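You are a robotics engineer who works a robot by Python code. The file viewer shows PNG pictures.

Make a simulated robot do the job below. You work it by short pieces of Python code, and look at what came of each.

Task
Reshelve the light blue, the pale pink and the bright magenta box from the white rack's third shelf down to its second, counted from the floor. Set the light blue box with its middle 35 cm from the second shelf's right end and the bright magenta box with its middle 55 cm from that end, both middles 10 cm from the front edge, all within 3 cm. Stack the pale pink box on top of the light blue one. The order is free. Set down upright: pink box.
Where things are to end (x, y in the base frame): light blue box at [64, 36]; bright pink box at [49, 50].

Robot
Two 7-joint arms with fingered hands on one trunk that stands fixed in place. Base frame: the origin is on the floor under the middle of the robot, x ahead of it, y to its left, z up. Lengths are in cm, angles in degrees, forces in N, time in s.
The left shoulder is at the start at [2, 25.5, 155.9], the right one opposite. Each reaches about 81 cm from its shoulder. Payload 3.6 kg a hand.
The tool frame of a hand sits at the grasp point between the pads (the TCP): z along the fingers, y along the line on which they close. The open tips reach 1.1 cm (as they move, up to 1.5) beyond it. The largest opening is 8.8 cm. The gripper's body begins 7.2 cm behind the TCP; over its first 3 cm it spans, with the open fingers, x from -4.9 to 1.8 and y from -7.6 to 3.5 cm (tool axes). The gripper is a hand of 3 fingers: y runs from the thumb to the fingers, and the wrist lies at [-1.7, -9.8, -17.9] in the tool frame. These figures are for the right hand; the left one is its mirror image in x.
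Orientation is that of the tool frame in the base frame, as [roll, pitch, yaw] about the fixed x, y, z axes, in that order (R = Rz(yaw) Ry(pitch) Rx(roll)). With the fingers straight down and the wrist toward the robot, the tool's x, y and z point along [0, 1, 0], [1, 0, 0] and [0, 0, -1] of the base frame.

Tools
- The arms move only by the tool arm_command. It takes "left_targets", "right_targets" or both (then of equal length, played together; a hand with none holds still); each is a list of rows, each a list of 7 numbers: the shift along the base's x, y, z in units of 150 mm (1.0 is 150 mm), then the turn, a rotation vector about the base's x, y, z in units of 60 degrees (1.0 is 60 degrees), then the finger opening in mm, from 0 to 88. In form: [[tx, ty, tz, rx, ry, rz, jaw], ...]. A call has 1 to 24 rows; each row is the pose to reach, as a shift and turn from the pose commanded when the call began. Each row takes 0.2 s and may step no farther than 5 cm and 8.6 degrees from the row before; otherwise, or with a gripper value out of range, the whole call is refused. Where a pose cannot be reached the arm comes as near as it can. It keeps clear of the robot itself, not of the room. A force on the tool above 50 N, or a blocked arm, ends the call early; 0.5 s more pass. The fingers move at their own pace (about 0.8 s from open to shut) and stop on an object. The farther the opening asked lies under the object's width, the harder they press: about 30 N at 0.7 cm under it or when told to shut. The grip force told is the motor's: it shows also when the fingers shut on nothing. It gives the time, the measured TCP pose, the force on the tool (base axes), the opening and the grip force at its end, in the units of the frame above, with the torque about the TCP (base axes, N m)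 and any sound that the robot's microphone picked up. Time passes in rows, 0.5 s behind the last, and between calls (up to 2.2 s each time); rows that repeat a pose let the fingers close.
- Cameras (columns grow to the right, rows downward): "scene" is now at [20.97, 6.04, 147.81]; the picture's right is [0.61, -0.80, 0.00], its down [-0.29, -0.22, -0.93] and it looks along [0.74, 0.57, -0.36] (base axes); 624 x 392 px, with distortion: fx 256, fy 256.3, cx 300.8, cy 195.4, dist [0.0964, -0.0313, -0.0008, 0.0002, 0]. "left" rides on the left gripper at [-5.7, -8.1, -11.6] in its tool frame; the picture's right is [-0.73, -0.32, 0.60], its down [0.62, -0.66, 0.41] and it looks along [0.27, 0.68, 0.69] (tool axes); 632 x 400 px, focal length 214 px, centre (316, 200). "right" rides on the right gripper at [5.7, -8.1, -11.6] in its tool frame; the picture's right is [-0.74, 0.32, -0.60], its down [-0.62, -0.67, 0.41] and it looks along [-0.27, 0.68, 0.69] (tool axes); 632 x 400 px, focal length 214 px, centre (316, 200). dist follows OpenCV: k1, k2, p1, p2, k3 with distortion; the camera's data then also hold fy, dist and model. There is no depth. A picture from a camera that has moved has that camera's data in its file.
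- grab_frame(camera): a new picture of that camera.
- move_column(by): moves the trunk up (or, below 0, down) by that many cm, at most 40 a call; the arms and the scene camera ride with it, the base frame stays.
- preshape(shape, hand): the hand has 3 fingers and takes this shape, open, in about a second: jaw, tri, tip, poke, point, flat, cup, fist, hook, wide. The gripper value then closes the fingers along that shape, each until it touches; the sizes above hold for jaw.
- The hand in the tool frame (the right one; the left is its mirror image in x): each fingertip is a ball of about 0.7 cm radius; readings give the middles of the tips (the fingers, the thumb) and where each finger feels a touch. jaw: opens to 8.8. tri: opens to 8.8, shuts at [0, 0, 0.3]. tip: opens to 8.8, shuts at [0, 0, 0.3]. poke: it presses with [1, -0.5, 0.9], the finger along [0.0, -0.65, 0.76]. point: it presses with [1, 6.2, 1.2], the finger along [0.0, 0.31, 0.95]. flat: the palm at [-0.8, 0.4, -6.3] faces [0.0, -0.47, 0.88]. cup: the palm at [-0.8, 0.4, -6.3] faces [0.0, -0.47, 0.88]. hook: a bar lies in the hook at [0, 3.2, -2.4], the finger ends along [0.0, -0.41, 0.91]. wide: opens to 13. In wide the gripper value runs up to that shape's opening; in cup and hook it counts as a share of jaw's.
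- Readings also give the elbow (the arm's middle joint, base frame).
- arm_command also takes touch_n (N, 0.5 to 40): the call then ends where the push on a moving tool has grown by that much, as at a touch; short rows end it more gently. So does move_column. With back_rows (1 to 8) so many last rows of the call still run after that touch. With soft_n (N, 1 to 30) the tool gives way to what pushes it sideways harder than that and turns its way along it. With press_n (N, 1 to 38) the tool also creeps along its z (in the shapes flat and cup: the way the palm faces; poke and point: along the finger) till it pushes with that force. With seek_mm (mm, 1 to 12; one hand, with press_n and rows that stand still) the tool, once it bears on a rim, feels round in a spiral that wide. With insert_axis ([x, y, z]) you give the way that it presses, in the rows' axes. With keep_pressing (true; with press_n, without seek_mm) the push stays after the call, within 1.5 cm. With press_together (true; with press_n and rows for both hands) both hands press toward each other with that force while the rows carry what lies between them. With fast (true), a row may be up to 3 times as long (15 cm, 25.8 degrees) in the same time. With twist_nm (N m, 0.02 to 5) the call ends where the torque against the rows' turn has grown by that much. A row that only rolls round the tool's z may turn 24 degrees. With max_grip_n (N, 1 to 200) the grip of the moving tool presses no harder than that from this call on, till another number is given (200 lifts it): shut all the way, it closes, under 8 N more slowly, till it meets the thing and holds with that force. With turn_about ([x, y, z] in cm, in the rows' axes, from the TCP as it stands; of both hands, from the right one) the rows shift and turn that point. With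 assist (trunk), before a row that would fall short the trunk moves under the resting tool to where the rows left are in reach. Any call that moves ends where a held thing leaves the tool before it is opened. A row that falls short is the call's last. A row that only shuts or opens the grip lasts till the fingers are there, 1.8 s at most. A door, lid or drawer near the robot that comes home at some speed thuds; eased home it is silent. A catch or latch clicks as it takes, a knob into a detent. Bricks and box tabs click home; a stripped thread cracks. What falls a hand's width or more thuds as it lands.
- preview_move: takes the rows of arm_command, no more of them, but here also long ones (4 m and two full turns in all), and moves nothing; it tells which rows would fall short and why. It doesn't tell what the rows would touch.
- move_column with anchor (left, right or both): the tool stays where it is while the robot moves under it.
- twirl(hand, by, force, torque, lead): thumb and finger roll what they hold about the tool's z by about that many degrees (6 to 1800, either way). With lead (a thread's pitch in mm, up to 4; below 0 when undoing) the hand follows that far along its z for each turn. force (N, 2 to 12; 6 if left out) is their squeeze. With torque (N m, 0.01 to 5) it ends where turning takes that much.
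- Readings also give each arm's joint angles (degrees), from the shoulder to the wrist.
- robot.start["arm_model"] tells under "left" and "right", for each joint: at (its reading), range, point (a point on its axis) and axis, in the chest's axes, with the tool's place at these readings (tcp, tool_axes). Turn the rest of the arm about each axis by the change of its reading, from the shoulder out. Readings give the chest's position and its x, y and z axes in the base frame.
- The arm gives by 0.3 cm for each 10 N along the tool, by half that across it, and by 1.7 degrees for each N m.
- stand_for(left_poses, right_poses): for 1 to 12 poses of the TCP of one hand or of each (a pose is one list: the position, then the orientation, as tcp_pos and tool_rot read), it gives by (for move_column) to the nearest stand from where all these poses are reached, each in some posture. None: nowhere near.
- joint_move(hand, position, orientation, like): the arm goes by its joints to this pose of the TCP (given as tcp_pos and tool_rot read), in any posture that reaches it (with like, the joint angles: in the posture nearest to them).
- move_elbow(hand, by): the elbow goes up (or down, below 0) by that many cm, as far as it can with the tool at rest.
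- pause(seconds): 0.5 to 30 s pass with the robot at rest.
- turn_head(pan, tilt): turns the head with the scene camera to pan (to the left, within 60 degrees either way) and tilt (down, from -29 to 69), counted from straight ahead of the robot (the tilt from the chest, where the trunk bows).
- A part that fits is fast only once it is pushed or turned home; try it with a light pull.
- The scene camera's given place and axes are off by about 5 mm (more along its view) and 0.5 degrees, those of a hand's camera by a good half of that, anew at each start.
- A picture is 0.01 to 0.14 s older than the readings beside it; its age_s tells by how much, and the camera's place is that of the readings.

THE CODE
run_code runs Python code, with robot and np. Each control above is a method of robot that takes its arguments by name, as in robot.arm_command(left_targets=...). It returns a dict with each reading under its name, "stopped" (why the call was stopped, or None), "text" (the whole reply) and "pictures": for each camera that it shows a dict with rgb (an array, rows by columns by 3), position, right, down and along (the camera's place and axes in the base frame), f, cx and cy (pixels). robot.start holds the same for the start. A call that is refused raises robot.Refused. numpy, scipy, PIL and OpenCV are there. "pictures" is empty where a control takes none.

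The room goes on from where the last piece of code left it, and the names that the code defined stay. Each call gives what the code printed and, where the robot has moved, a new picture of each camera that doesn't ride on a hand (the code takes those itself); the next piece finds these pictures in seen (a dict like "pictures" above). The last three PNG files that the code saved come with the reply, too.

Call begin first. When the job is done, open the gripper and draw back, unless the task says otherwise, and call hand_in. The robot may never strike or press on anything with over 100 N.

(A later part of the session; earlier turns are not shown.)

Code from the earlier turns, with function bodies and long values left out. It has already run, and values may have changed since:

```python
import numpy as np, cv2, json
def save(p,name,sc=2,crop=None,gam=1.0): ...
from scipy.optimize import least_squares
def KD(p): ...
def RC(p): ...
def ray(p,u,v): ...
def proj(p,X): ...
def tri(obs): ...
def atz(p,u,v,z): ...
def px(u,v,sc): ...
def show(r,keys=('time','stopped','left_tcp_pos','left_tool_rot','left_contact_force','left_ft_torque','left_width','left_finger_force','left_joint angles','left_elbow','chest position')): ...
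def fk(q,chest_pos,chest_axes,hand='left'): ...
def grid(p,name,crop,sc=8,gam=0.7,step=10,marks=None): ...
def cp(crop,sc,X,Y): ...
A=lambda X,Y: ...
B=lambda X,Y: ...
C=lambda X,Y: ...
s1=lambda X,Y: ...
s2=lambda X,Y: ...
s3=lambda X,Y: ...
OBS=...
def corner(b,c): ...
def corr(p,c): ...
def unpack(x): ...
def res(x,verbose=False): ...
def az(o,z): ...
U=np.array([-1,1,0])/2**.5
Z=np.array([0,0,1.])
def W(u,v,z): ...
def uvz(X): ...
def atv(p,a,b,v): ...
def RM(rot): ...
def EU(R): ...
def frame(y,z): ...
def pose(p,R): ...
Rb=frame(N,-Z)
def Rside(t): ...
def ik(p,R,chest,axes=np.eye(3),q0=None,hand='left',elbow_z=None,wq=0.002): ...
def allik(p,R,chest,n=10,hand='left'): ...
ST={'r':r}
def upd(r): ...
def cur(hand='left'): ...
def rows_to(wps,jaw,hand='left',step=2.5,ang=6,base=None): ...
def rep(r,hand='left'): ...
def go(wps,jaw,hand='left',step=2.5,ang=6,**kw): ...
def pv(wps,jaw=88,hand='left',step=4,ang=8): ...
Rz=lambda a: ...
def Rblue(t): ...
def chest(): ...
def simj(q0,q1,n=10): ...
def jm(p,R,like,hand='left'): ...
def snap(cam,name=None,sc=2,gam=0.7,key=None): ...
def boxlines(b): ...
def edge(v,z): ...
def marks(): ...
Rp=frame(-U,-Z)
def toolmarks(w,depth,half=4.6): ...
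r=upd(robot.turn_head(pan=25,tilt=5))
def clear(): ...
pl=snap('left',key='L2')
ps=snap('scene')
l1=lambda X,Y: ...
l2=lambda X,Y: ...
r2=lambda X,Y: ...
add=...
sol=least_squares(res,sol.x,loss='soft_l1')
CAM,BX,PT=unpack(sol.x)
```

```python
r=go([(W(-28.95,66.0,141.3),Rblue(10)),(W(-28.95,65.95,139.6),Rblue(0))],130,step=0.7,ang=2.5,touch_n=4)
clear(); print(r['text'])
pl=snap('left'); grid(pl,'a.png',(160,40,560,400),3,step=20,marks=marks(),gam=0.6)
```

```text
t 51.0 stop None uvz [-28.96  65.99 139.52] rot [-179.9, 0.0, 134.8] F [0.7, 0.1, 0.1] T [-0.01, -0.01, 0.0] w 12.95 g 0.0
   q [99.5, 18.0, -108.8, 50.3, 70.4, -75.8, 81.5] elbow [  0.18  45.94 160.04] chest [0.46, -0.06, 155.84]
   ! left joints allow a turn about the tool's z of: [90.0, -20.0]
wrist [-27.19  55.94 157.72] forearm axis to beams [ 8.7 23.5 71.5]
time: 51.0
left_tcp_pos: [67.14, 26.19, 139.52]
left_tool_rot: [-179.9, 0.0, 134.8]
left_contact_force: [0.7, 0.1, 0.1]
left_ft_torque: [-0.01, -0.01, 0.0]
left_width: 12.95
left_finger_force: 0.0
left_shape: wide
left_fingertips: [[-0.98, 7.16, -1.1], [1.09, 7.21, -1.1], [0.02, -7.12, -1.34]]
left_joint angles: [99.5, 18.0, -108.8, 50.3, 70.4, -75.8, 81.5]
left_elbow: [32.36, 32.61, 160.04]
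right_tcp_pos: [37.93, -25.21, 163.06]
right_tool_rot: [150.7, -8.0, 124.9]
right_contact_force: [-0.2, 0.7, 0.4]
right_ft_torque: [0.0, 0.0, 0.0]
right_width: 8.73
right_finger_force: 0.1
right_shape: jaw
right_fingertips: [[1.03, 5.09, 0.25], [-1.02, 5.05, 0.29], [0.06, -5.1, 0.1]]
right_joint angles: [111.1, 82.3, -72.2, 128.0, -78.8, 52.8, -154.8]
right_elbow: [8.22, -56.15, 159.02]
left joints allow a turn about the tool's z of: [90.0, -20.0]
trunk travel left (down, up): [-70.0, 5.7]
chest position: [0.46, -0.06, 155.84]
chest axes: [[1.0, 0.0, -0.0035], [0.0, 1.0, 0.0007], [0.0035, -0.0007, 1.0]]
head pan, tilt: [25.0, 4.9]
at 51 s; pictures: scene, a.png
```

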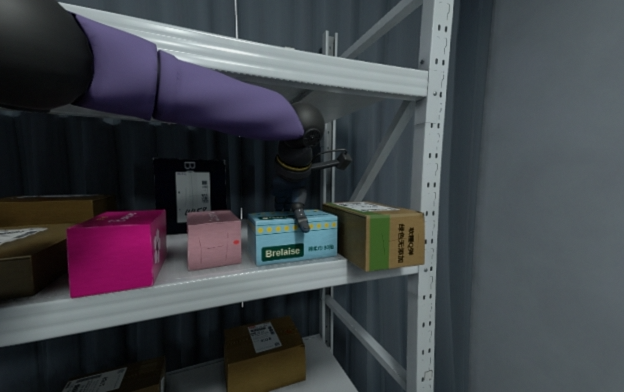

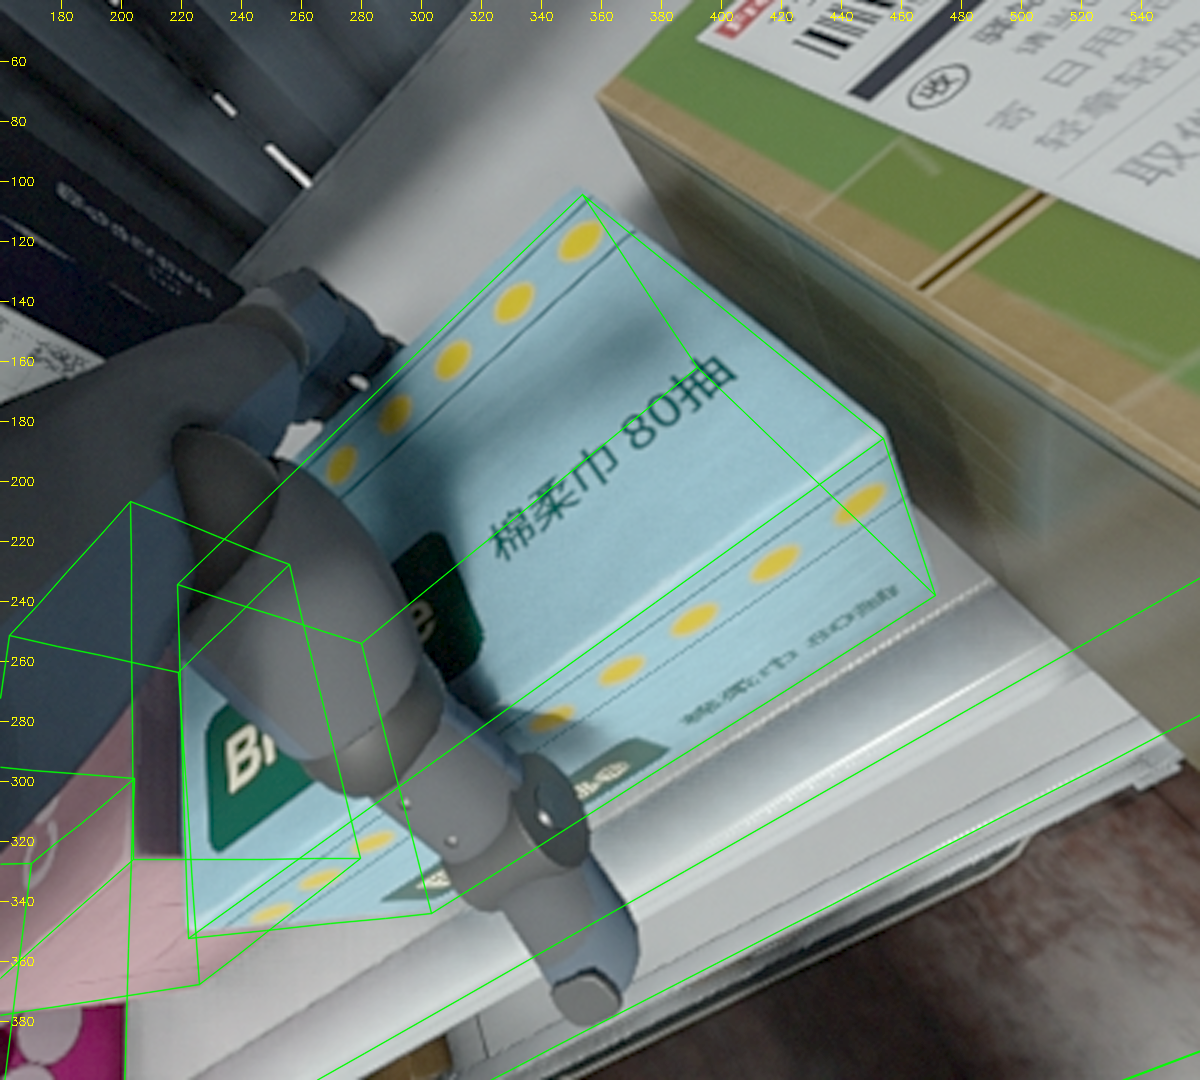

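```python
def hold(jaws,hand='left',**kw):
    r=upd(robot.arm_command(**{hand+'_targets':[[0,0,0,0,0,0,float(j)] for j in jaws]},**kw)); rep(r,hand); print('   tips',r[hand+'_fingertips']); return r
r=upd(robot.pause(seconds=1.0)); F0=np.array(r['left_contact_force']); print(F0, r['left_ft_torque'])
r=hold([120,112,106,100,90,80,70,70,70],max_grip_n=18)
print([l for l in r['text'].split('\n') if l.startswith('left')])
pl=snap('left',key='Lg'); grid(pl,'a.png',(160,40,560,400),3,step=20,marks=marks(),gam=0.6)
```

```text
[-0.1  0.6  0.1] [0.03, -0.01, 0.04]
t 54.3 stop None uvz [-28.95  66.07 139.94] rot [179.8, 0.1, 134.9] F [2.7, 1.9, 4.6] T [0.04, 0.03, 0.01] w 11.52 g 18.0
   q [99.7, 17.9, -108.8, 50.1, 70.3, -75.8, 81.3] elbow [ -0.03  45.57 160.01] chest [0.45, -0.05, 155.85]
   ! left_touch: [[-0.92, 5.63, -2.16], [0.95, 5.64, -2.15], [0.16, -4.38, -2.24]]
   ! left joints allow a turn about the tool's z of: [90.0, -20.0]
   tips [[-0.97, 6.32, -0.49], [0.94, 6.24, -0.48], [-0.02, -5.86, -0.4]]
['left_tcp_pos: [67.19, 26.25, 139.94]', 'left_tool_rot: [179.8, 0.1, 134.9]', 'left_contact_force: [2.7, 1.9, 4.6]', 'left_mean force: [1.8, 0.82, 2.94]', 'left_ft_torque: [0.04, 0.03, 0.01]', 'left_width: 11.52', 'left_finger_force: 18.0', 'left_shape: wide', 'left_fingertips: [[-0.97, 6.32, -0.49], [0.94, 6.24, -0.48], [-0.02, -5.86, -0.4]]', 'left_touch: [[-0.92, 5.63, -2.16], [0.95, 5.64, -2.15], [0.16, -4.38, -2.24]]', 'left_joint angles: [99.7, 17.9, -108.8, 50.1, 70.3, -75.8, 81.3]', 'left_elbow: [32.24, 32.2, 160.01]', "left joints allow a turn about the tool's z of: [90.0, -20.0]"]
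at 54 s; pictures: scene, a.png
```

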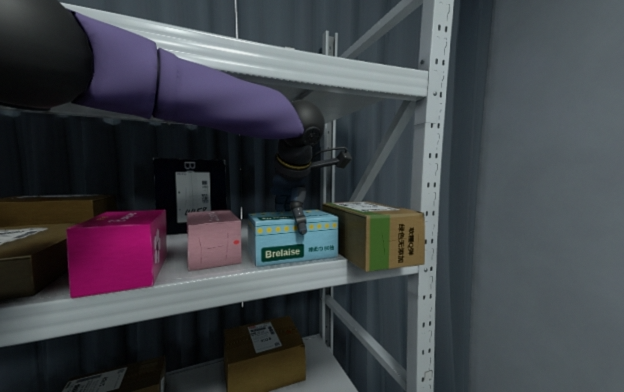

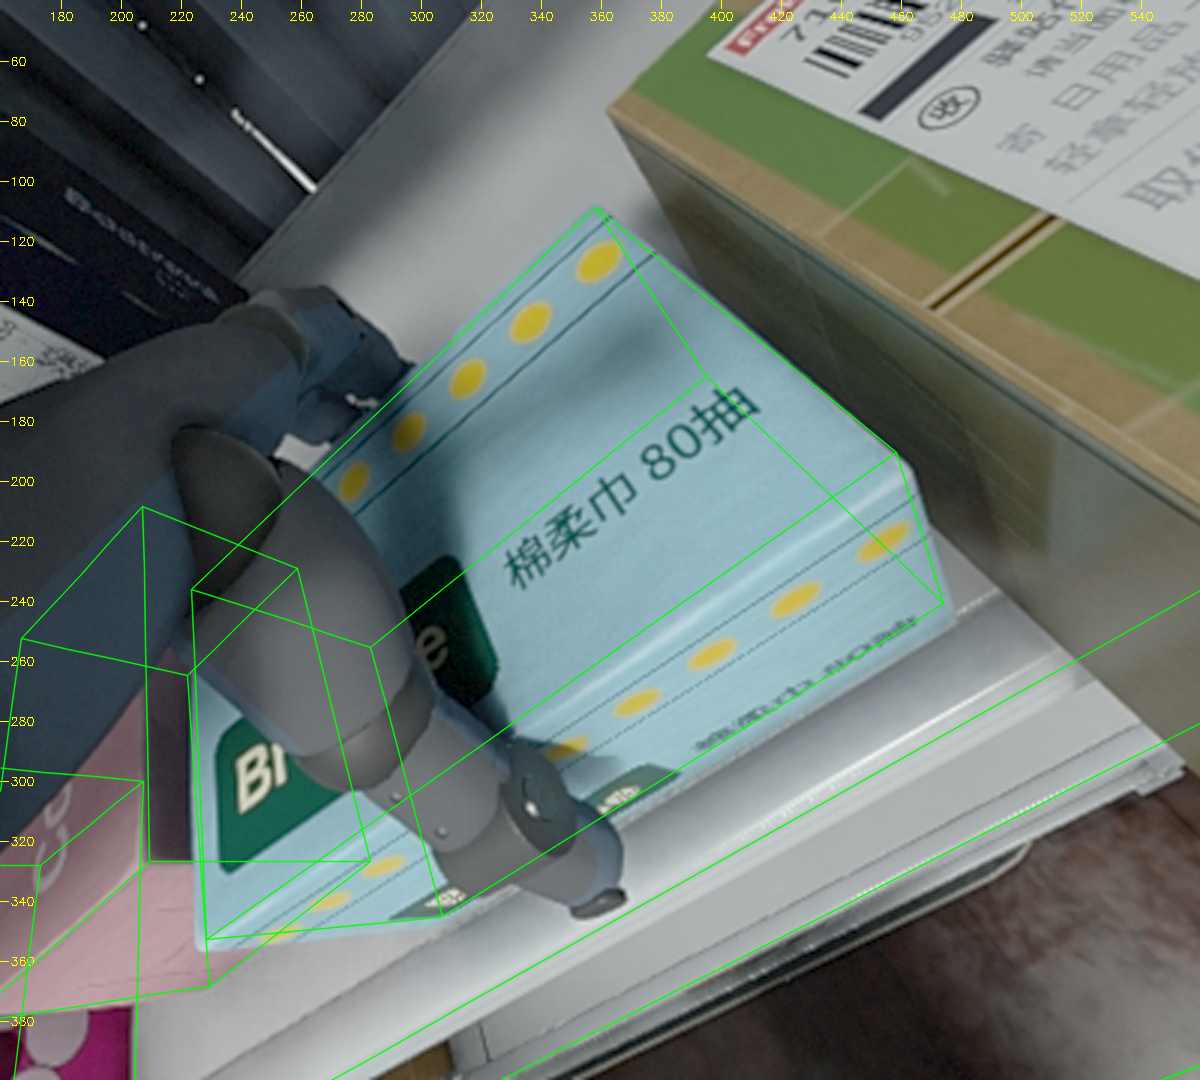

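```python
p,R=cur()
r=go([(p+[0,0,1.6],R)],70,step=0.4)
r=upd(robot.pause(seconds=1.0)); rep(r); print(r['left_fingertips']); clear()
pl=snap('left',key='Lg2'); grid(pl,'a.png',(160,40,560,400),3,step=20,marks=marks(),gam=0.6)
ps=snap('scene'); grid(ps,'b.png',(200,140,400,300),6,step=20,gam=0.6)
```

```text
t 55.6 stop None uvz [-29.09  65.97 141.12] rot [-179.8, -0.1, 134.9] F [0.1, -0.2, -2.6] T [0.01, -0.02, 0.0] w 10.42 g 17.7
   q [100.7, 17.9, -108.0, 49.9, 70.7, -77.1, 80.3] elbow [  0.15  45.67 160.65] chest [0.49, -0.06, 155.84]
   ! left_touch: [[-0.98, 5.14, -1.59], [0.97, 5.14, -1.59], [0.01, -4.9, -1.39]]
   ! left joints allow a turn about the tool's z of: [90.0, -20.0]
t 56.6 stop None uvz [-29.01  65.99 141.11] rot [-179.9, 0.0, 134.9] F [-0.2, 0.4, -2.4] T [-0.02, 0.0, 0.01] w 10.34 g 18.0
   q [100.7, 17.8, -108.0, 49.7, 70.7, -77.0, 80.2] elbow [  0.15  45.67 160.65] chest [0.48, -0.05, 155.84]
   ! left_touch: [[-0.98, 5.11, -1.61], [0.97, 5.05, -1.66], [0.04, -4.9, -1.36]]
[[-0.9, 5.75, -0.05], [0.96, 5.72, -0.06], [0.03, -5.43, -0.04]]
wrist [-27.25  55.96 159.29] forearm axis to beams [ 7.3 25.1 73.1]
at 57 s; pictures: scene, a.png, b.png
```

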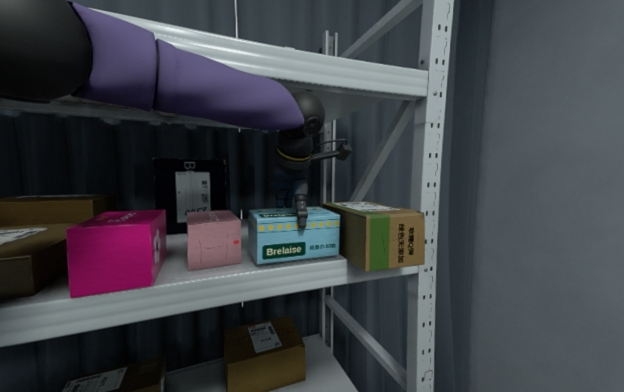

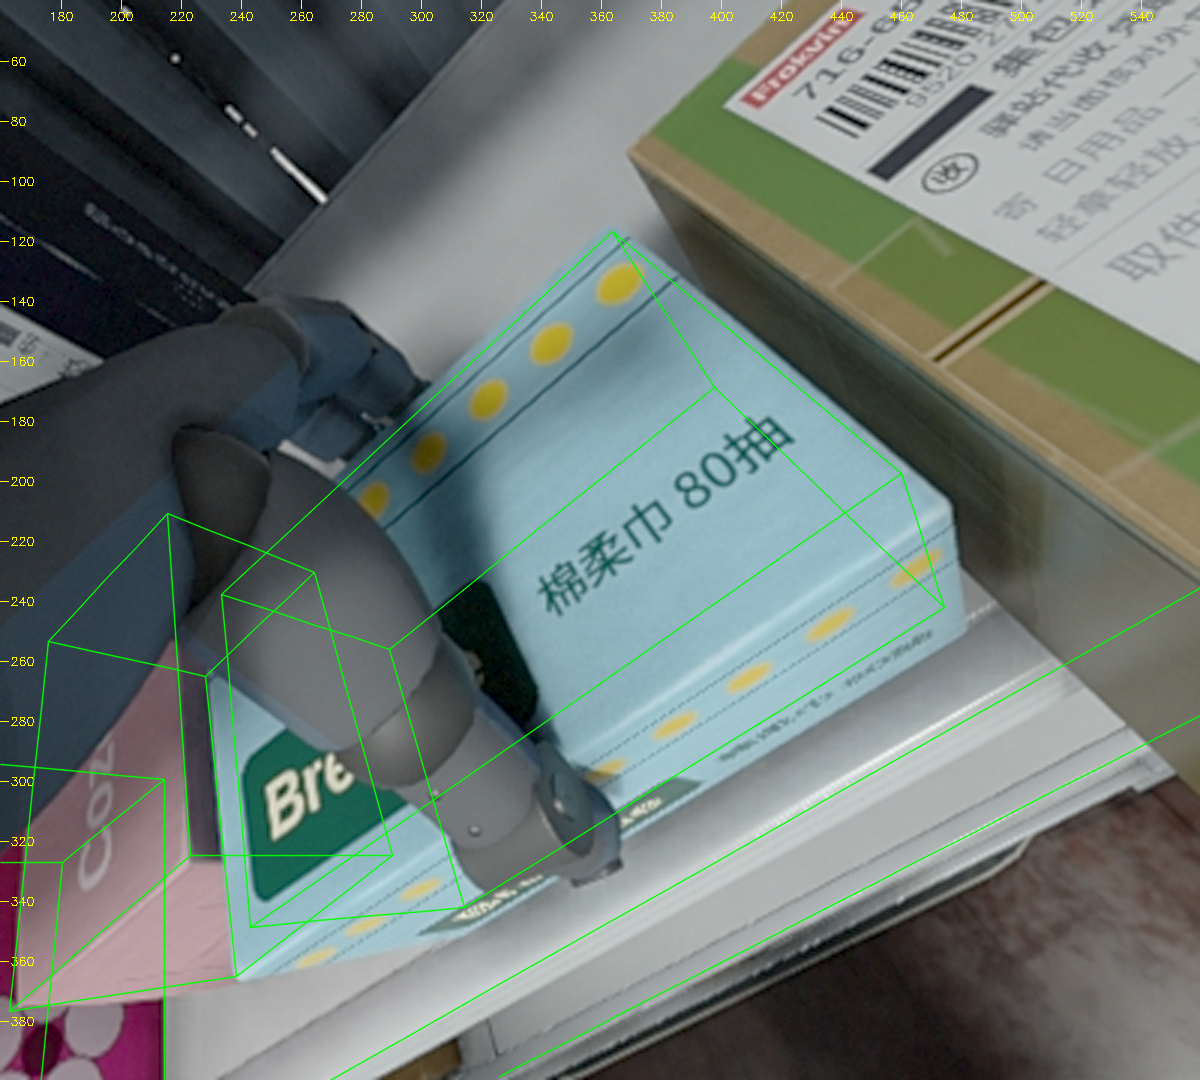

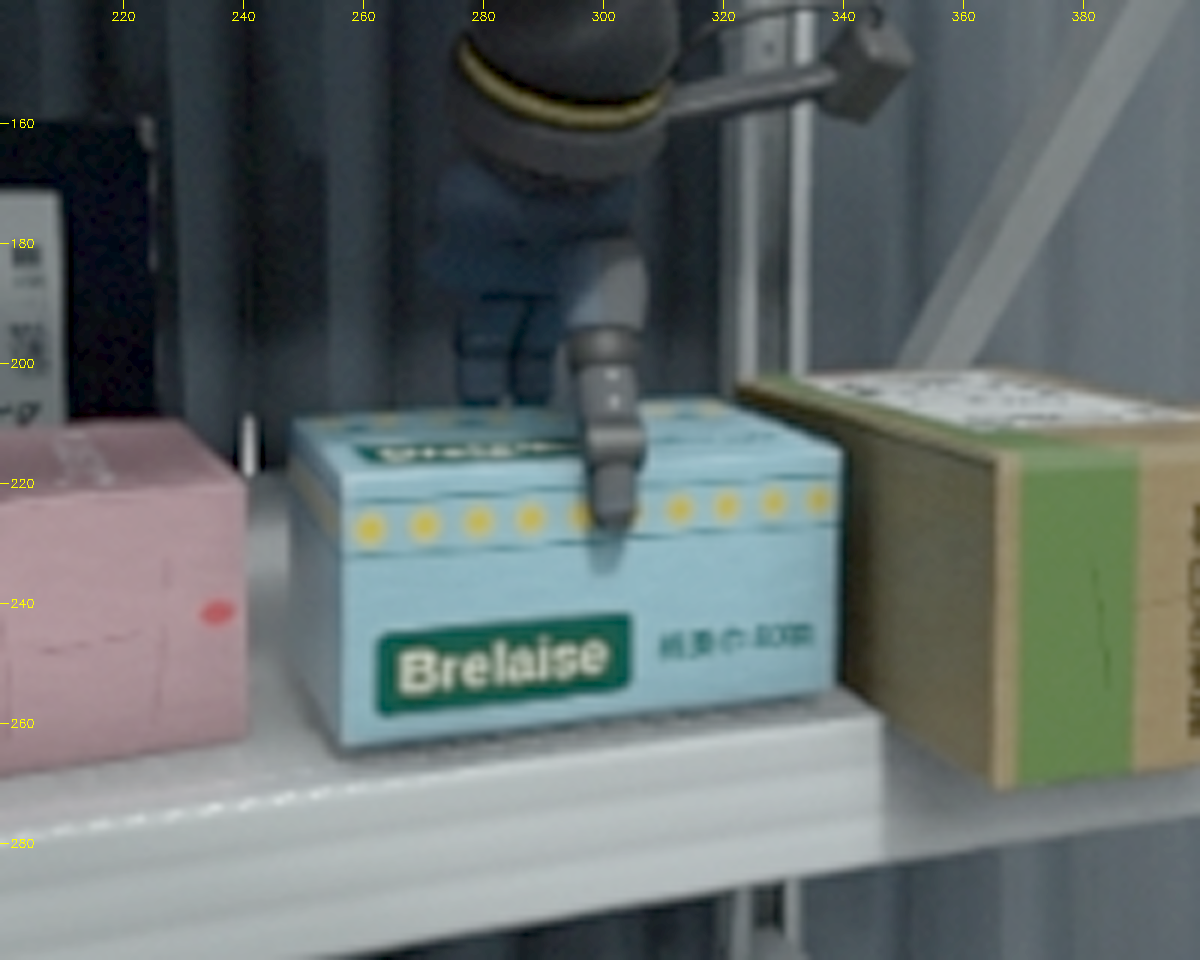

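```python
for i in range(3):
    r=upd(robot.pause(seconds=3.0)); print(r['time'],r['left_width'],r['left_finger_force'],r.get('left_touch'),r['left_contact_force'],r['left_fingertips'])
p,R=cur()
r=go([(p+[0,0,0.8],R)],70,step=0.4)
for i in range(2):
    r=upd(robot.pause(seconds=3.0)); print(r['time'],r['left_width'],r['left_finger_force'],r.get('left_touch'),r['left_contact_force'],r['left_fingertips'])
clear()
ps=snap('scene'); grid(ps,'b.png',(200,140,400,300),6,step=20,gam=0.6)
```

```text
59.6 10.34 18.0 [[-1.0, 5.06, -1.6], [1.01, 5.08, -1.61], [0.02, -4.87, -1.45]] [0.6, 0.5, -3.3] [[-0.9, 5.75, -0.05], [0.96, 5.72, -0.06], [0.03, -5.43, -0.04]]
62.6 10.35 18.3 [[-1.02, 5.15, -1.6], [0.92, 5.08, -1.55], [-0.08, -4.92, -1.3]] [-0.2, -0.7, -2.3] [[-0.9, 5.75, -0.05], [0.96, 5.72, -0.06], [0.03, -5.43, -0.04]]
65.6 10.35 18.0 [[-1.02, 5.08, -1.63], [0.96, 5.11, -1.6], [-0.03, -4.91, -1.28]] [-1.0, 0.0, -2.3] [[-0.9, 5.75, -0.05], [0.96, 5.72, -0.06], [0.03, -5.43, -0.04]]
t 66.4 stop None uvz [-28.92  65.9  142.  ] rot [-179.9, 0.0, 134.9] F [0.4, 0.5, -2.8] T [0.0, -0.01, 0.01] w 10.35 g 18.1
   q [101.4, 18.0, -107.6, 50.0, 70.8, -77.8, 79.8] elbow [  0.15  45.49 161.16] chest [0.48, -0.06, 155.84]
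   ! left_touch: [[-0.93, 5.11, -1.64], [1.06, 5.12, -1.53], [-0.1, -4.94, -1.29]]
   ! left joints allow a turn about the tool's z of: [90.0, -20.0]
69.4 10.35 18.1 [[-0.99, 5.09, -1.65], [1.04, 5.11, -1.58], [-0.07, -4.9, -1.35]] [0.2, 0.3, -2.4] [[-0.9, 5.75, -0.05], [0.96, 5.72, -0.06], [0.03, -5.43, -0.04]]
72.4 10.35 18.2 [[-1.03, 5.12, -1.62], [0.99, 5.01, -1.61], [-0.08, -4.94, -1.31]] [-0.5, 0.5, -2.4] [[-0.9, 5.75, -0.05], [0.96, 5.72, -0.06], [0.03, -5.43, -0.04]]
wrist [-27.2   55.92 160.02] forearm axis to beams [ 6.7 25.8 73.8]
at 72 s; pictures: scene, b.png
```

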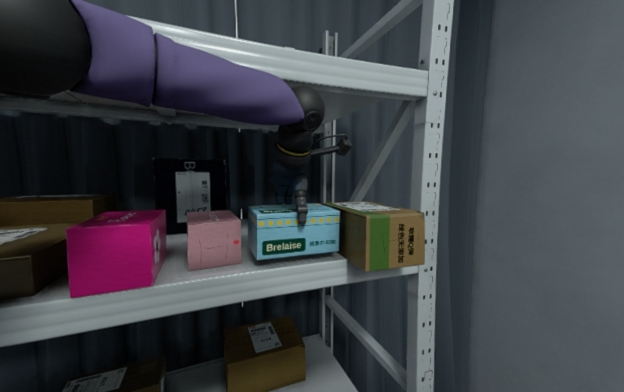

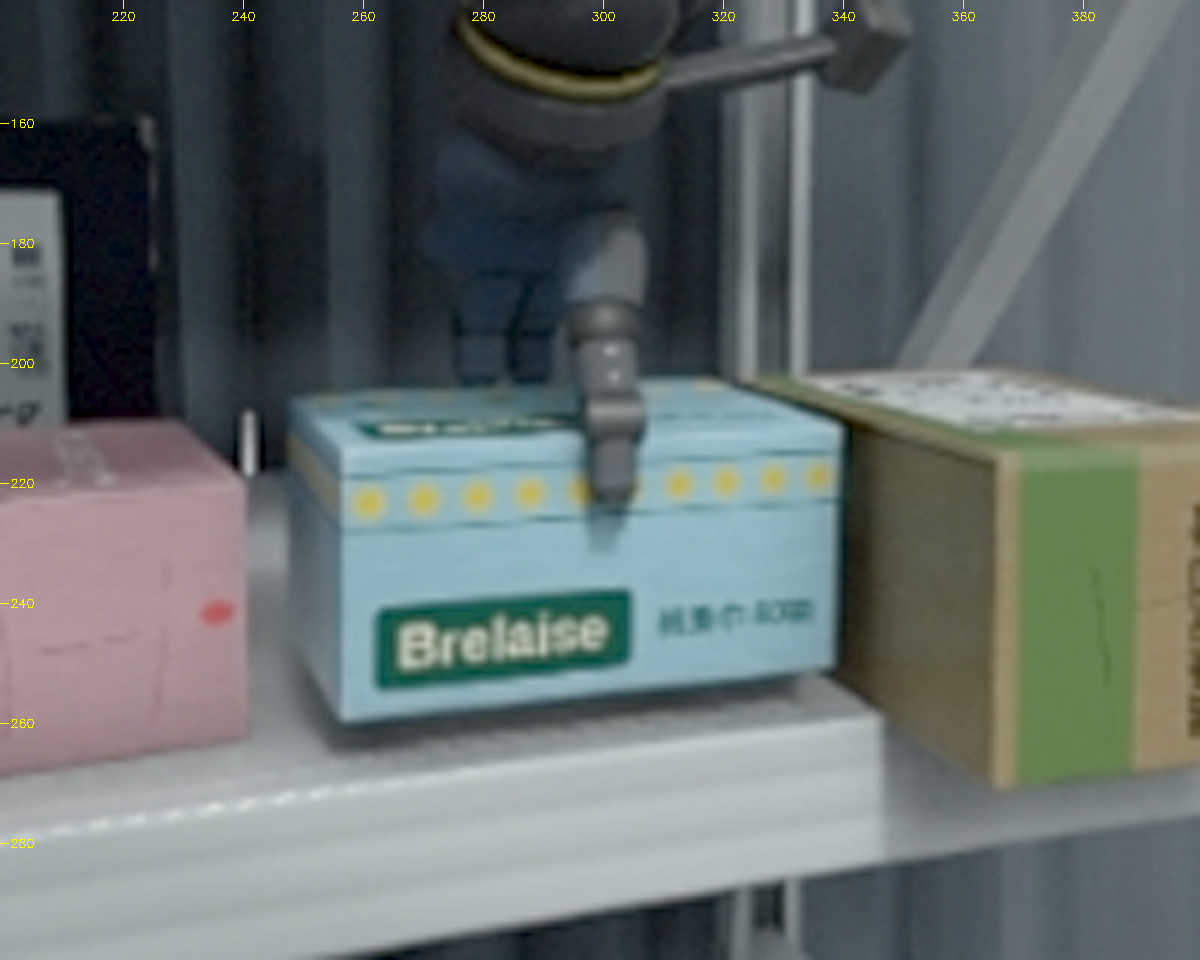

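```python
wps=[(W(-28.1,64,142),Rb),(W(-28,57,142),Rb),(W(-20,50,141),Rb)]
pv(wps,jaw=70)
r=go(wps[:2],70,step=0.8); clear()
r=go(wps[2:],70,step=1.0); clear()
pl=snap('left','a.png',key='Lg3')
```

```text
6 every row is in reach
left fingertips at the last pose, as now bent (base frame): [[54.3, 24.5, 141.2], [52.9, 25.9, 141.2], [45.7, 17.3, 141.1]]
t 75.2 stop None uvz [-28.09  57.01 142.01] rot [-179.9, 0.0, 134.9] F [-0.3, -1.3, -3.3] T [-0.02, -0.03, -0.06] w 10.35 g 17.5
   q [106.0, 22.6, -108.5, 76.0, 70.3, -86.4, 98.4] elbow [  2.9   46.75 163.17] chest [0.44, -0.07, 155.85]
   ! left_touch: [[-1.02, 5.08, -1.55], [0.99, 5.07, -1.62], [-0.08, -4.96, -1.25]]
   ! left joints allow a turn about the tool's z of: [130.0, -50.0]
wrist [-26.34  46.91 160.12] forearm axis to beams [13.5 28.7 74.9]
t 78.0 stop None uvz [-19.92  50.11 141.08] rot [-179.9, 0.0, 134.9] F [-0.4, -0.1, -1.8] T [0.01, 0.0, 0.02] w 10.35 g 17.9
   q [110.9, 34.4, -110.4, 107.3, 70.4, -93.1, 116.0] elbow [  9.11  48.59 164.55] chest [0.42, -0.04, 155.88]
   ! left_touch: [[-1.03, 5.05, -1.59], [0.9, 5.04, -1.6], [-0.08, -4.93, -1.32]]
   ! left joints allow a turn about the tool's z of: [250.0, -100.0]
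wrist [-18.21  39.98 159.11] forearm axis to beams [11.3 31.5 75.5]
at 78 s; pictures: scene, a.png
```

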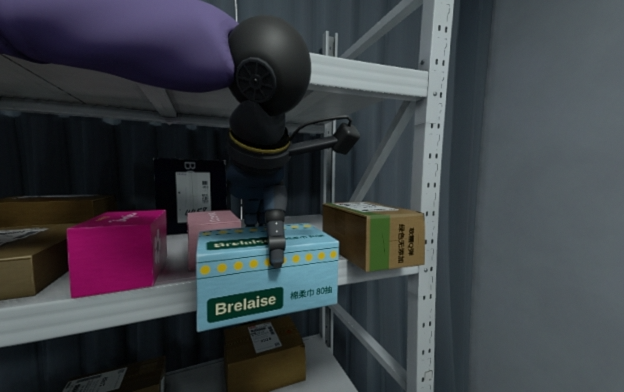

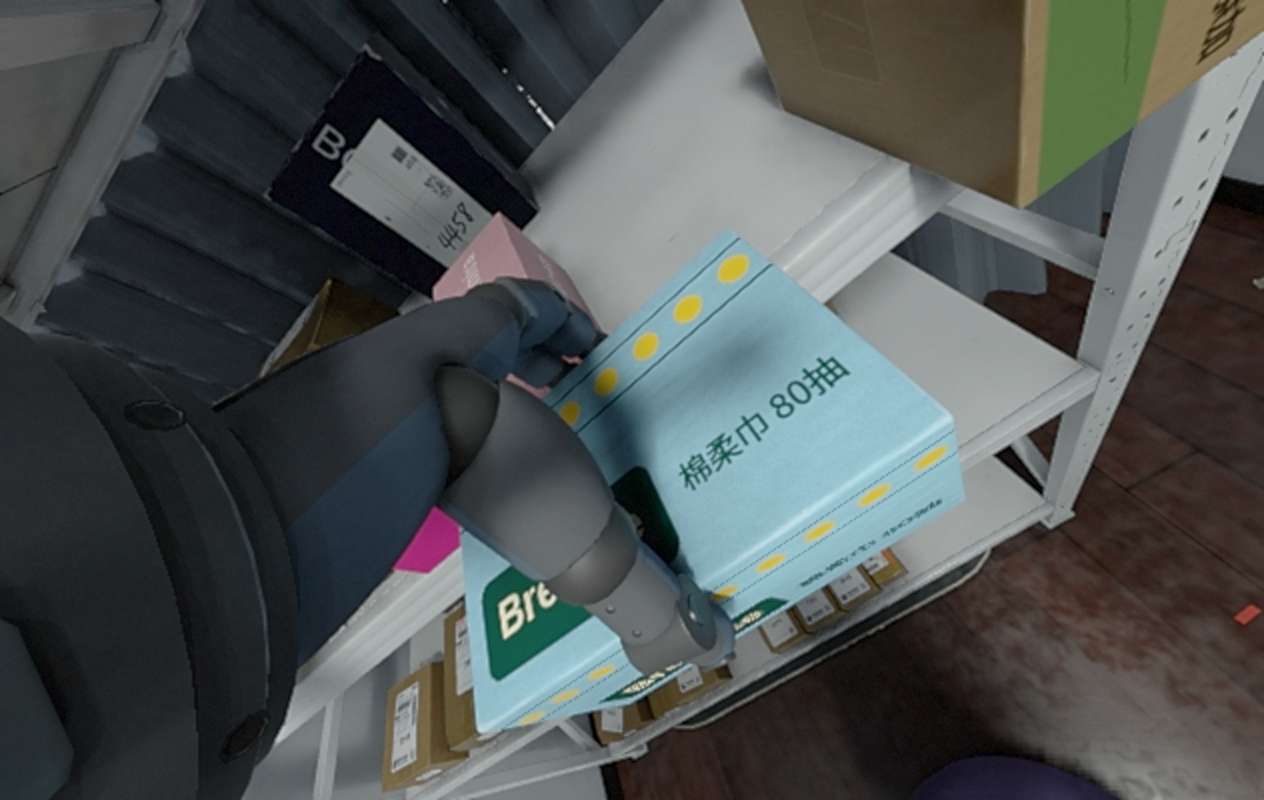

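```python
r=go([(W(-20,48.5,140),Rb)],70,step=0.7)
def col(by,**kw):
    r=upd(robot.move_column(by=by,**kw)); rep(r); print('   axes',r['chest axes'][0],'right',r['right_tcp_pos']); clear(); return r
r=col(-5)
r=col(-8)
```

```text
t 79.0 stop None uvz [-20.15  48.4  139.91] rot [179.5, 0.1, 135.3] F [-0.1, 0.6, -2.8] T [-0.01, -0.02, 0.02] w 10.35 g 17.5
   q [109.7, 32.9, -110.5, 109.3, 69.8, -94.3, 120.1] elbow [  8.19  48.41 164.33] chest [0.41, -0.05, 155.88]
   ! left_touch: [[-1.08, 5.04, -1.63], [1.06, 5.11, -1.6], [-0.16, -4.9, -1.24]]
   ! left joints allow a turn about the tool's z of: [260.0, -90.0]
t 80.2 stop None uvz [-19.96  48.49 134.93] rot [179.5, 0.1, 135.3] F [0.2, -0.4, -2.0] T [0.02, -0.03, -0.01] w 10.33 g 18.1
   q [83.1, 34.6, -77.2, 109.7, 51.3, -115.6, 108.0] elbow [  8.04  49.56 148.22] chest [0.41, -0.01, 150.7]
   ! left_touch: [[-0.95, 5.09, -1.65], [0.97, 5.15, -1.59], [-0.19, -4.9, -1.34]]
   axes [1.0, 0.0, -0.0049] right [37.91, -25.13, 158.18]
wrist [-18.2   38.16 153.02] forearm axis to beams [20.2 17.1 62.7]
t 81.8 stop None uvz [-19.97  48.56 127.08] rot [179.5, 0.1, 135.3] F [-0.2, -0.4, -2.6] T [0.02, 0.01, -0.01] w 10.33 g 17.9
   q [83.6, 34.8, -77.7, 110.2, 51.6, -115.5, 108.7] elbow [  7.95  49.62 140.22] chest [0.76, -0.09, 142.96]
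   ! left_touch: [[-0.98, 5.16, -1.57], [1.03, 5.1, -1.6], [0.07, -4.88, -1.26]]
   axes [0.9999, 0.0, -0.0117] right [37.93, -25.1, 150.26]
wrist [-18.37  38.21 145.09] forearm axis to beams [27.1 11.7 55. ]
at 82 s; pictures: scene
```

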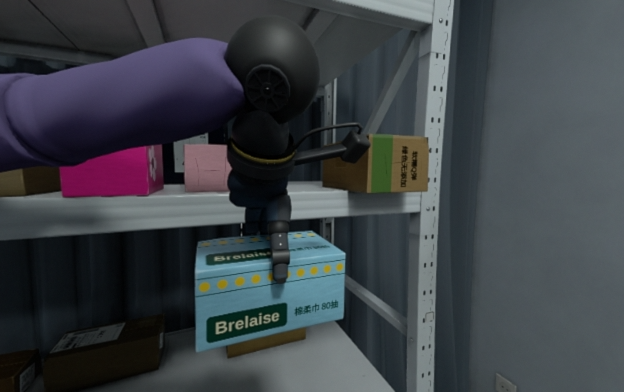

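```python
for i in range(4):
    r=col(-7.5)
    if uvz(r['left_elbow'])[1]>51.5 or r['stopped']: break
```

```text
t 83.3 stop None uvz [-19.99  48.3  119.6 ] rot [179.5, 0.0, 135.3] F [0.2, 0.9, -2.8] T [-0.01, 0.0, 0.04] w 10.33 g 17.8
   q [85.6, 35.3, -78.6, 111.6, 53.1, -115.7, 110.0] elbow [  7.75  50.43 132.87] chest [1.43, -0.0, 135.2]
   ! left_touch: [[-1.1, 5.19, -1.64], [0.99, 5.06, -1.63], [0.11, -4.92, -1.28]]
   axes [0.9996, 0.0, -0.0277] right [37.86, -25.12, 142.67]
wrist [-18.35  38.31 137.55] forearm axis to beams [33.7  9.5 47.7]
t 84.8 stop None uvz [-19.98  48.37 112.09] rot [179.5, 0.0, 135.2] F [-0.4, 0.5, -3.5] T [-0.02, -0.01, 0.01] w 10.32 g 17.9
   q [88.5, 36.2, -80.6, 114.1, 54.8, -115.5, 112.7] elbow [  7.54  51.32 126.47] chest [2.39, -0.07, 128.03]
   ! left_touch: [[-0.99, 5.07, -1.61], [1.01, 5.11, -1.54], [-0.11, -4.83, -1.24]]
   axes [0.9985, 0.0, -0.0547] right [37.73, -25.05, 135.24]
wrist [-18.34  38.2  130.16] forearm axis to beams [39.9  9.2 41.1]
t 86.2 stop None uvz [-19.98  48.3  104.73] rot [179.6, -0.1, 135.2] F [0.0, -0.5, -2.9] T [0.02, 0.01, 0.0] w 10.3 g 18.2
   q [93.9, 37.5, -83.0, 118.2, 58.5, -115.8, 116.5] elbow [  7.01  52.65 119.59] chest [4.09, 0.01, 120.18]
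   ! left_touch: [[-0.97, 5.17, -1.65], [1.05, 5.15, -1.47], [-0.07, -4.91, -1.27]]
   axes [0.995, 0.0, -0.1] right [37.86, -25.12, 127.86]
wrist [-18.17  38.21 122.68] forearm axis to beams [46.3 12.2 34.2]
at 86 s; pictures: scene
```

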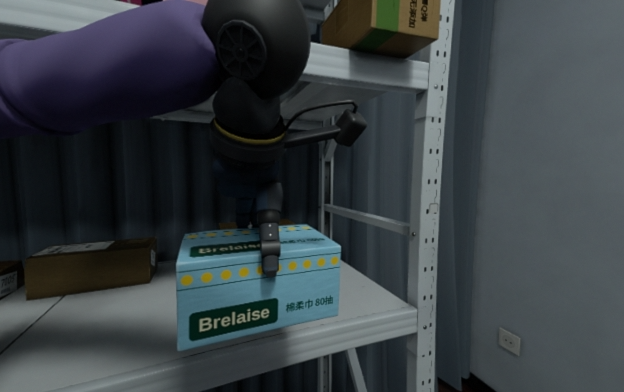

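```python
wps=[(W(-19.5,54,98),Rb),(W(-19.5,70.2,96),Rb),(W(-19.5,70.2,92),Rb)]
pv(wps,jaw=70)
r=upd(robot.turn_head(pan=25,tilt=30))
ps=snap('scene',key='S4'); grid(ps,'a.png',(0,0,624,392),3,step=20,marks=[edge(59.8,86.2),edge(59.8,129.5),edge(59.8,134.3),np.array([W(-54.1,v,86.2) for v in range(60,110,5)])])
pr=snap('right',key='R3'); grid(pr,'b.png',(0,0,400,400),3,step=20,marks=[edge(59.8,86.2),edge(59.8,129.5),edge(59.8,134.3),np.array([W(-54.1,v,86.2) for v in range(60,110,5)])])
```

```text
9 every row is in reach
left fingertips at the last pose, as now bent (base frame): [[68.3, 39.2, 91.8], [66.9, 40.6, 91.8], [59.8, 31.9, 91.8]]
at 87 s; pictures: scene, a.png, b.png
```

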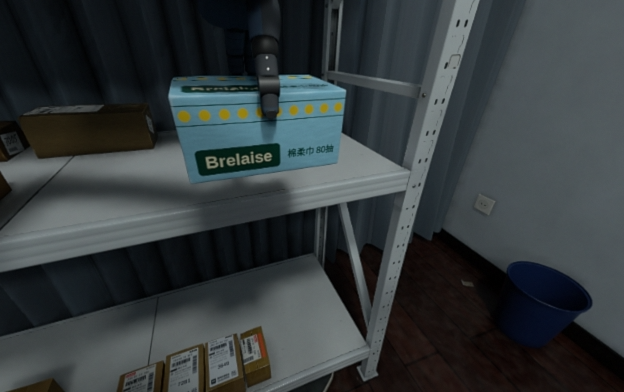

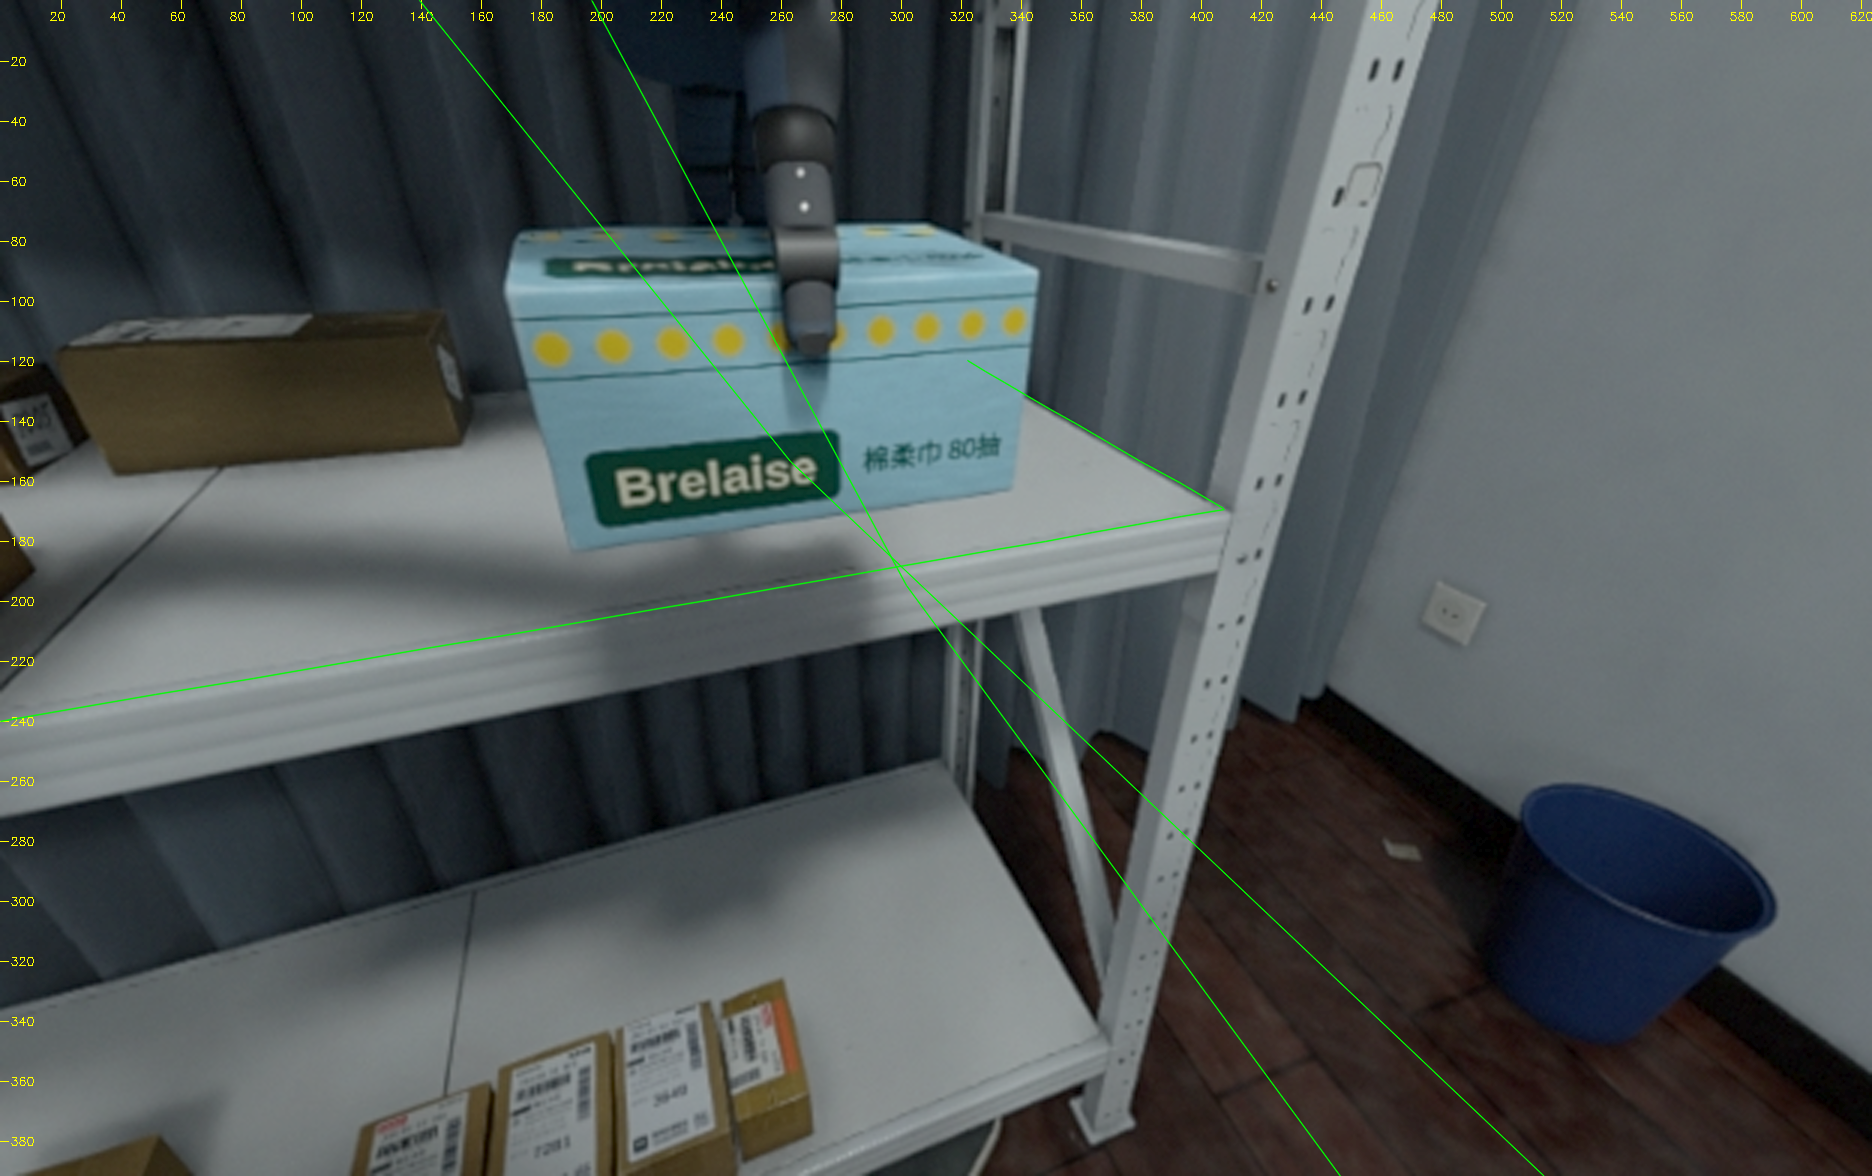

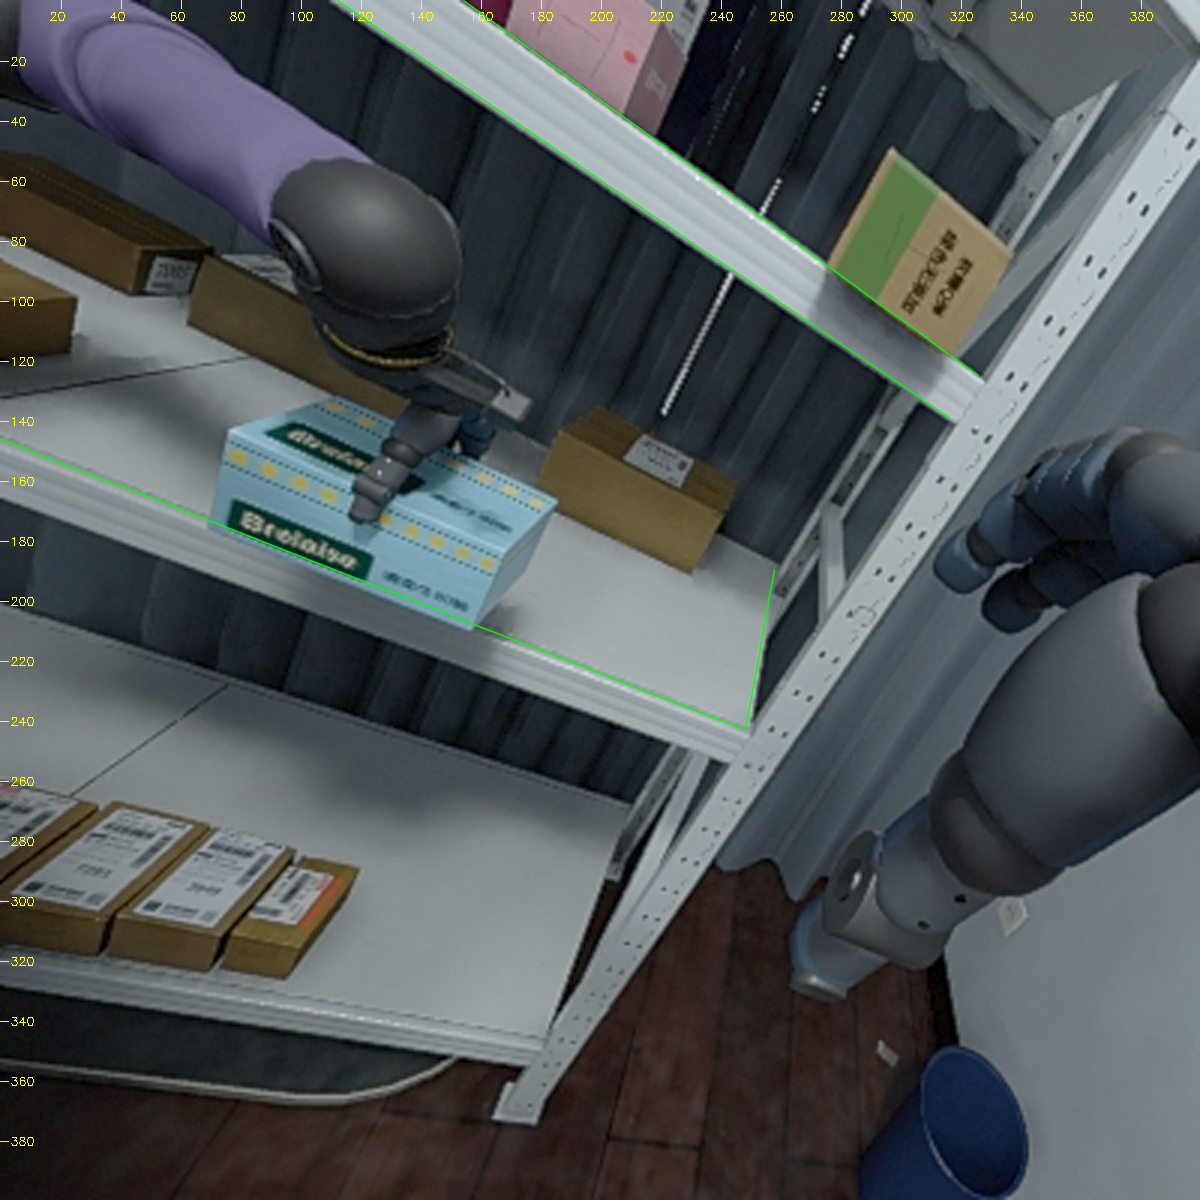

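```python
r=go([(W(-19.5,54,99),Rb)],70,step=0.9); clear()
r=go([(W(-19.4,62,96.5),Rb)],70,step=0.9); clear()
r=go([(W(-19.4,70.1,95),Rb)],70,step=0.9); clear()
r=upd(robot.turn_head(pan=35,tilt=15))
```

```text
t 90.1 stop None uvz [-19.54  53.8   99.04] rot [-180.0, 0.2, 135.1] F [0.4, 0.0, -1.7] T [0.01, 0.02, -0.01] w 10.3 g 18.4
   q [94.0, 42.6, -94.0, 112.0, 53.0, -100.8, 112.8] elbow [  9.62  53.08 119.35] chest [4.05, -0.05, 120.48]
   ! left_touch: [[-0.97, 5.06, -1.56], [0.95, 5.11, -1.63], [-0.12, -4.95, -1.3]]
   ! left joints allow a turn about the tool's z of: [260.0, -70.0]
wrist [-17.8   43.7  117.25] forearm axis to beams [46.4 12.  33.9]
t 92.5 stop None uvz [-19.35  62.02  96.42] rot [-179.9, 0.1, 134.6] F [0.1, -0.4, -2.6] T [-0.02, 0.05, 0.0] w 10.3 g 17.8
   q [93.1, 45.4, -96.4, 98.4, 50.4, -88.3, 101.2] elbow [ 11.34  53.2  118.74] chest [4.18, 0.0, 120.05]
   ! left_touch: [[-1.04, 5.08, -1.61], [1.0, 5.15, -1.65], [-0.13, -4.96, -1.36]]
   ! left joints allow a turn about the tool's z of: [170.0, -110.0]
wrist [-17.61  52.02 114.47] forearm axis to beams [47.3 12.7 29.2]
t 94.8 stop stopped in row 10 (left hand): the held thing left the tool; the commanded pose is now the measured one uvz [-19.59  68.31  95.48] rot [179.9, 0.0, 135.2] F [-0.1, 0.5, -0.5] T [0.01, -0.01, 0.01] w 7.11 g 16.9
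   q [91.4, 44.0, -95.2, 84.0, 50.4, -80.5, 91.6] elbow [ 10.34  53.12 118.3 ] chest [4.15, -0.03, 120.05]
   ! left joints allow a turn about the tool's z of: [120.0, -70.0]
   ! stopped in row 10 (left hand): the held thing left the tool; the commanded pose is now the measured one
wrist [-17.85  58.34 113.56] forearm axis to beams [48.  13.4 27.3]
at 96 s; pictures: scene
```

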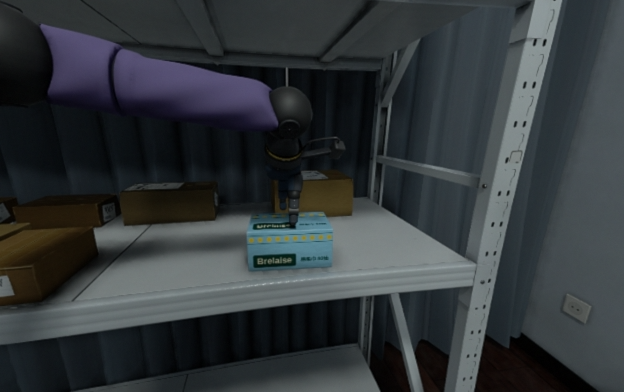

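```python
print(ST['r']['text'])
def setbox(name,u,v,z,yaw=45):
    b=BX[name].copy(); X=W(u,v,z); b[0],b[1],b[6],b[2]=X[0],X[1],z,yaw; return b
BX['blue'][4]=9.8
bb=setbox('blue',-19.5,68,86.2)
ps=snap('scene',key='S5'); grid(ps,'a.png',(220,180,360,290),10,marks=boxlines(bb))
pl=snap('left',key='L5'); grid(pl,'b.png',(200,100,520,400),4,step=20,marks=boxlines(bb))
pr=snap('right',key='R5'); grid(pr,'c.png',(90,110,230,220),10,marks=boxlines(bb))
```

```text
time: 96.0
left_tcp_pos: [62.16, 34.46, 95.5]
left_tool_rot: [179.9, 0.0, 135.2]
left_contact_force: [-0.5, -0.9, 0.4]
left_ft_torque: [-0.02, -0.01, 0.0]
left_width: 6.85
left_finger_force: 0.1
left_shape: wide
left_fingertips: [[-0.94, 4.25, 0.33], [1.04, 4.19, 0.28], [0.04, -4.28, 0.24]]
left_joint angles: [91.5, 44.0, -95.2, 84.1, 50.4, -80.5, 91.6]
left_elbow: [30.25, 45.18, 118.04]
right_tcp_pos: [37.85, -25.05, 127.7]
right_tool_rot: [150.7, -8.6, 125.0]
right_contact_force: [0.2, 0.9, 0.3]
right_ft_torque: [0.02, 0.04, 0.02]
right_width: 8.73
right_finger_force: 0.1
right_shape: jaw
right_fingertips: [[1.03, 5.09, 0.25], [-1.02, 5.05, 0.29], [0.06, -5.1, 0.1]]
right_joint angles: [62.9, 70.8, -4.7, 133.2, -83.6, 73.4, -148.5]
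right_elbow: [16.31, -54.56, 117.16]
trunk travel left (down, up): [-34.3, 41.4]
chest position: [4.16, -0.02, 120.05]
chest axes: [[0.9949, 0.0, -0.1005], [0.0, 1.0, 0.0002], [0.1005, -0.0002, 0.9949]]
head pan, tilt: [35.0, 14.9]
at 96 s; pictures: a.png, b.png, c.png
```

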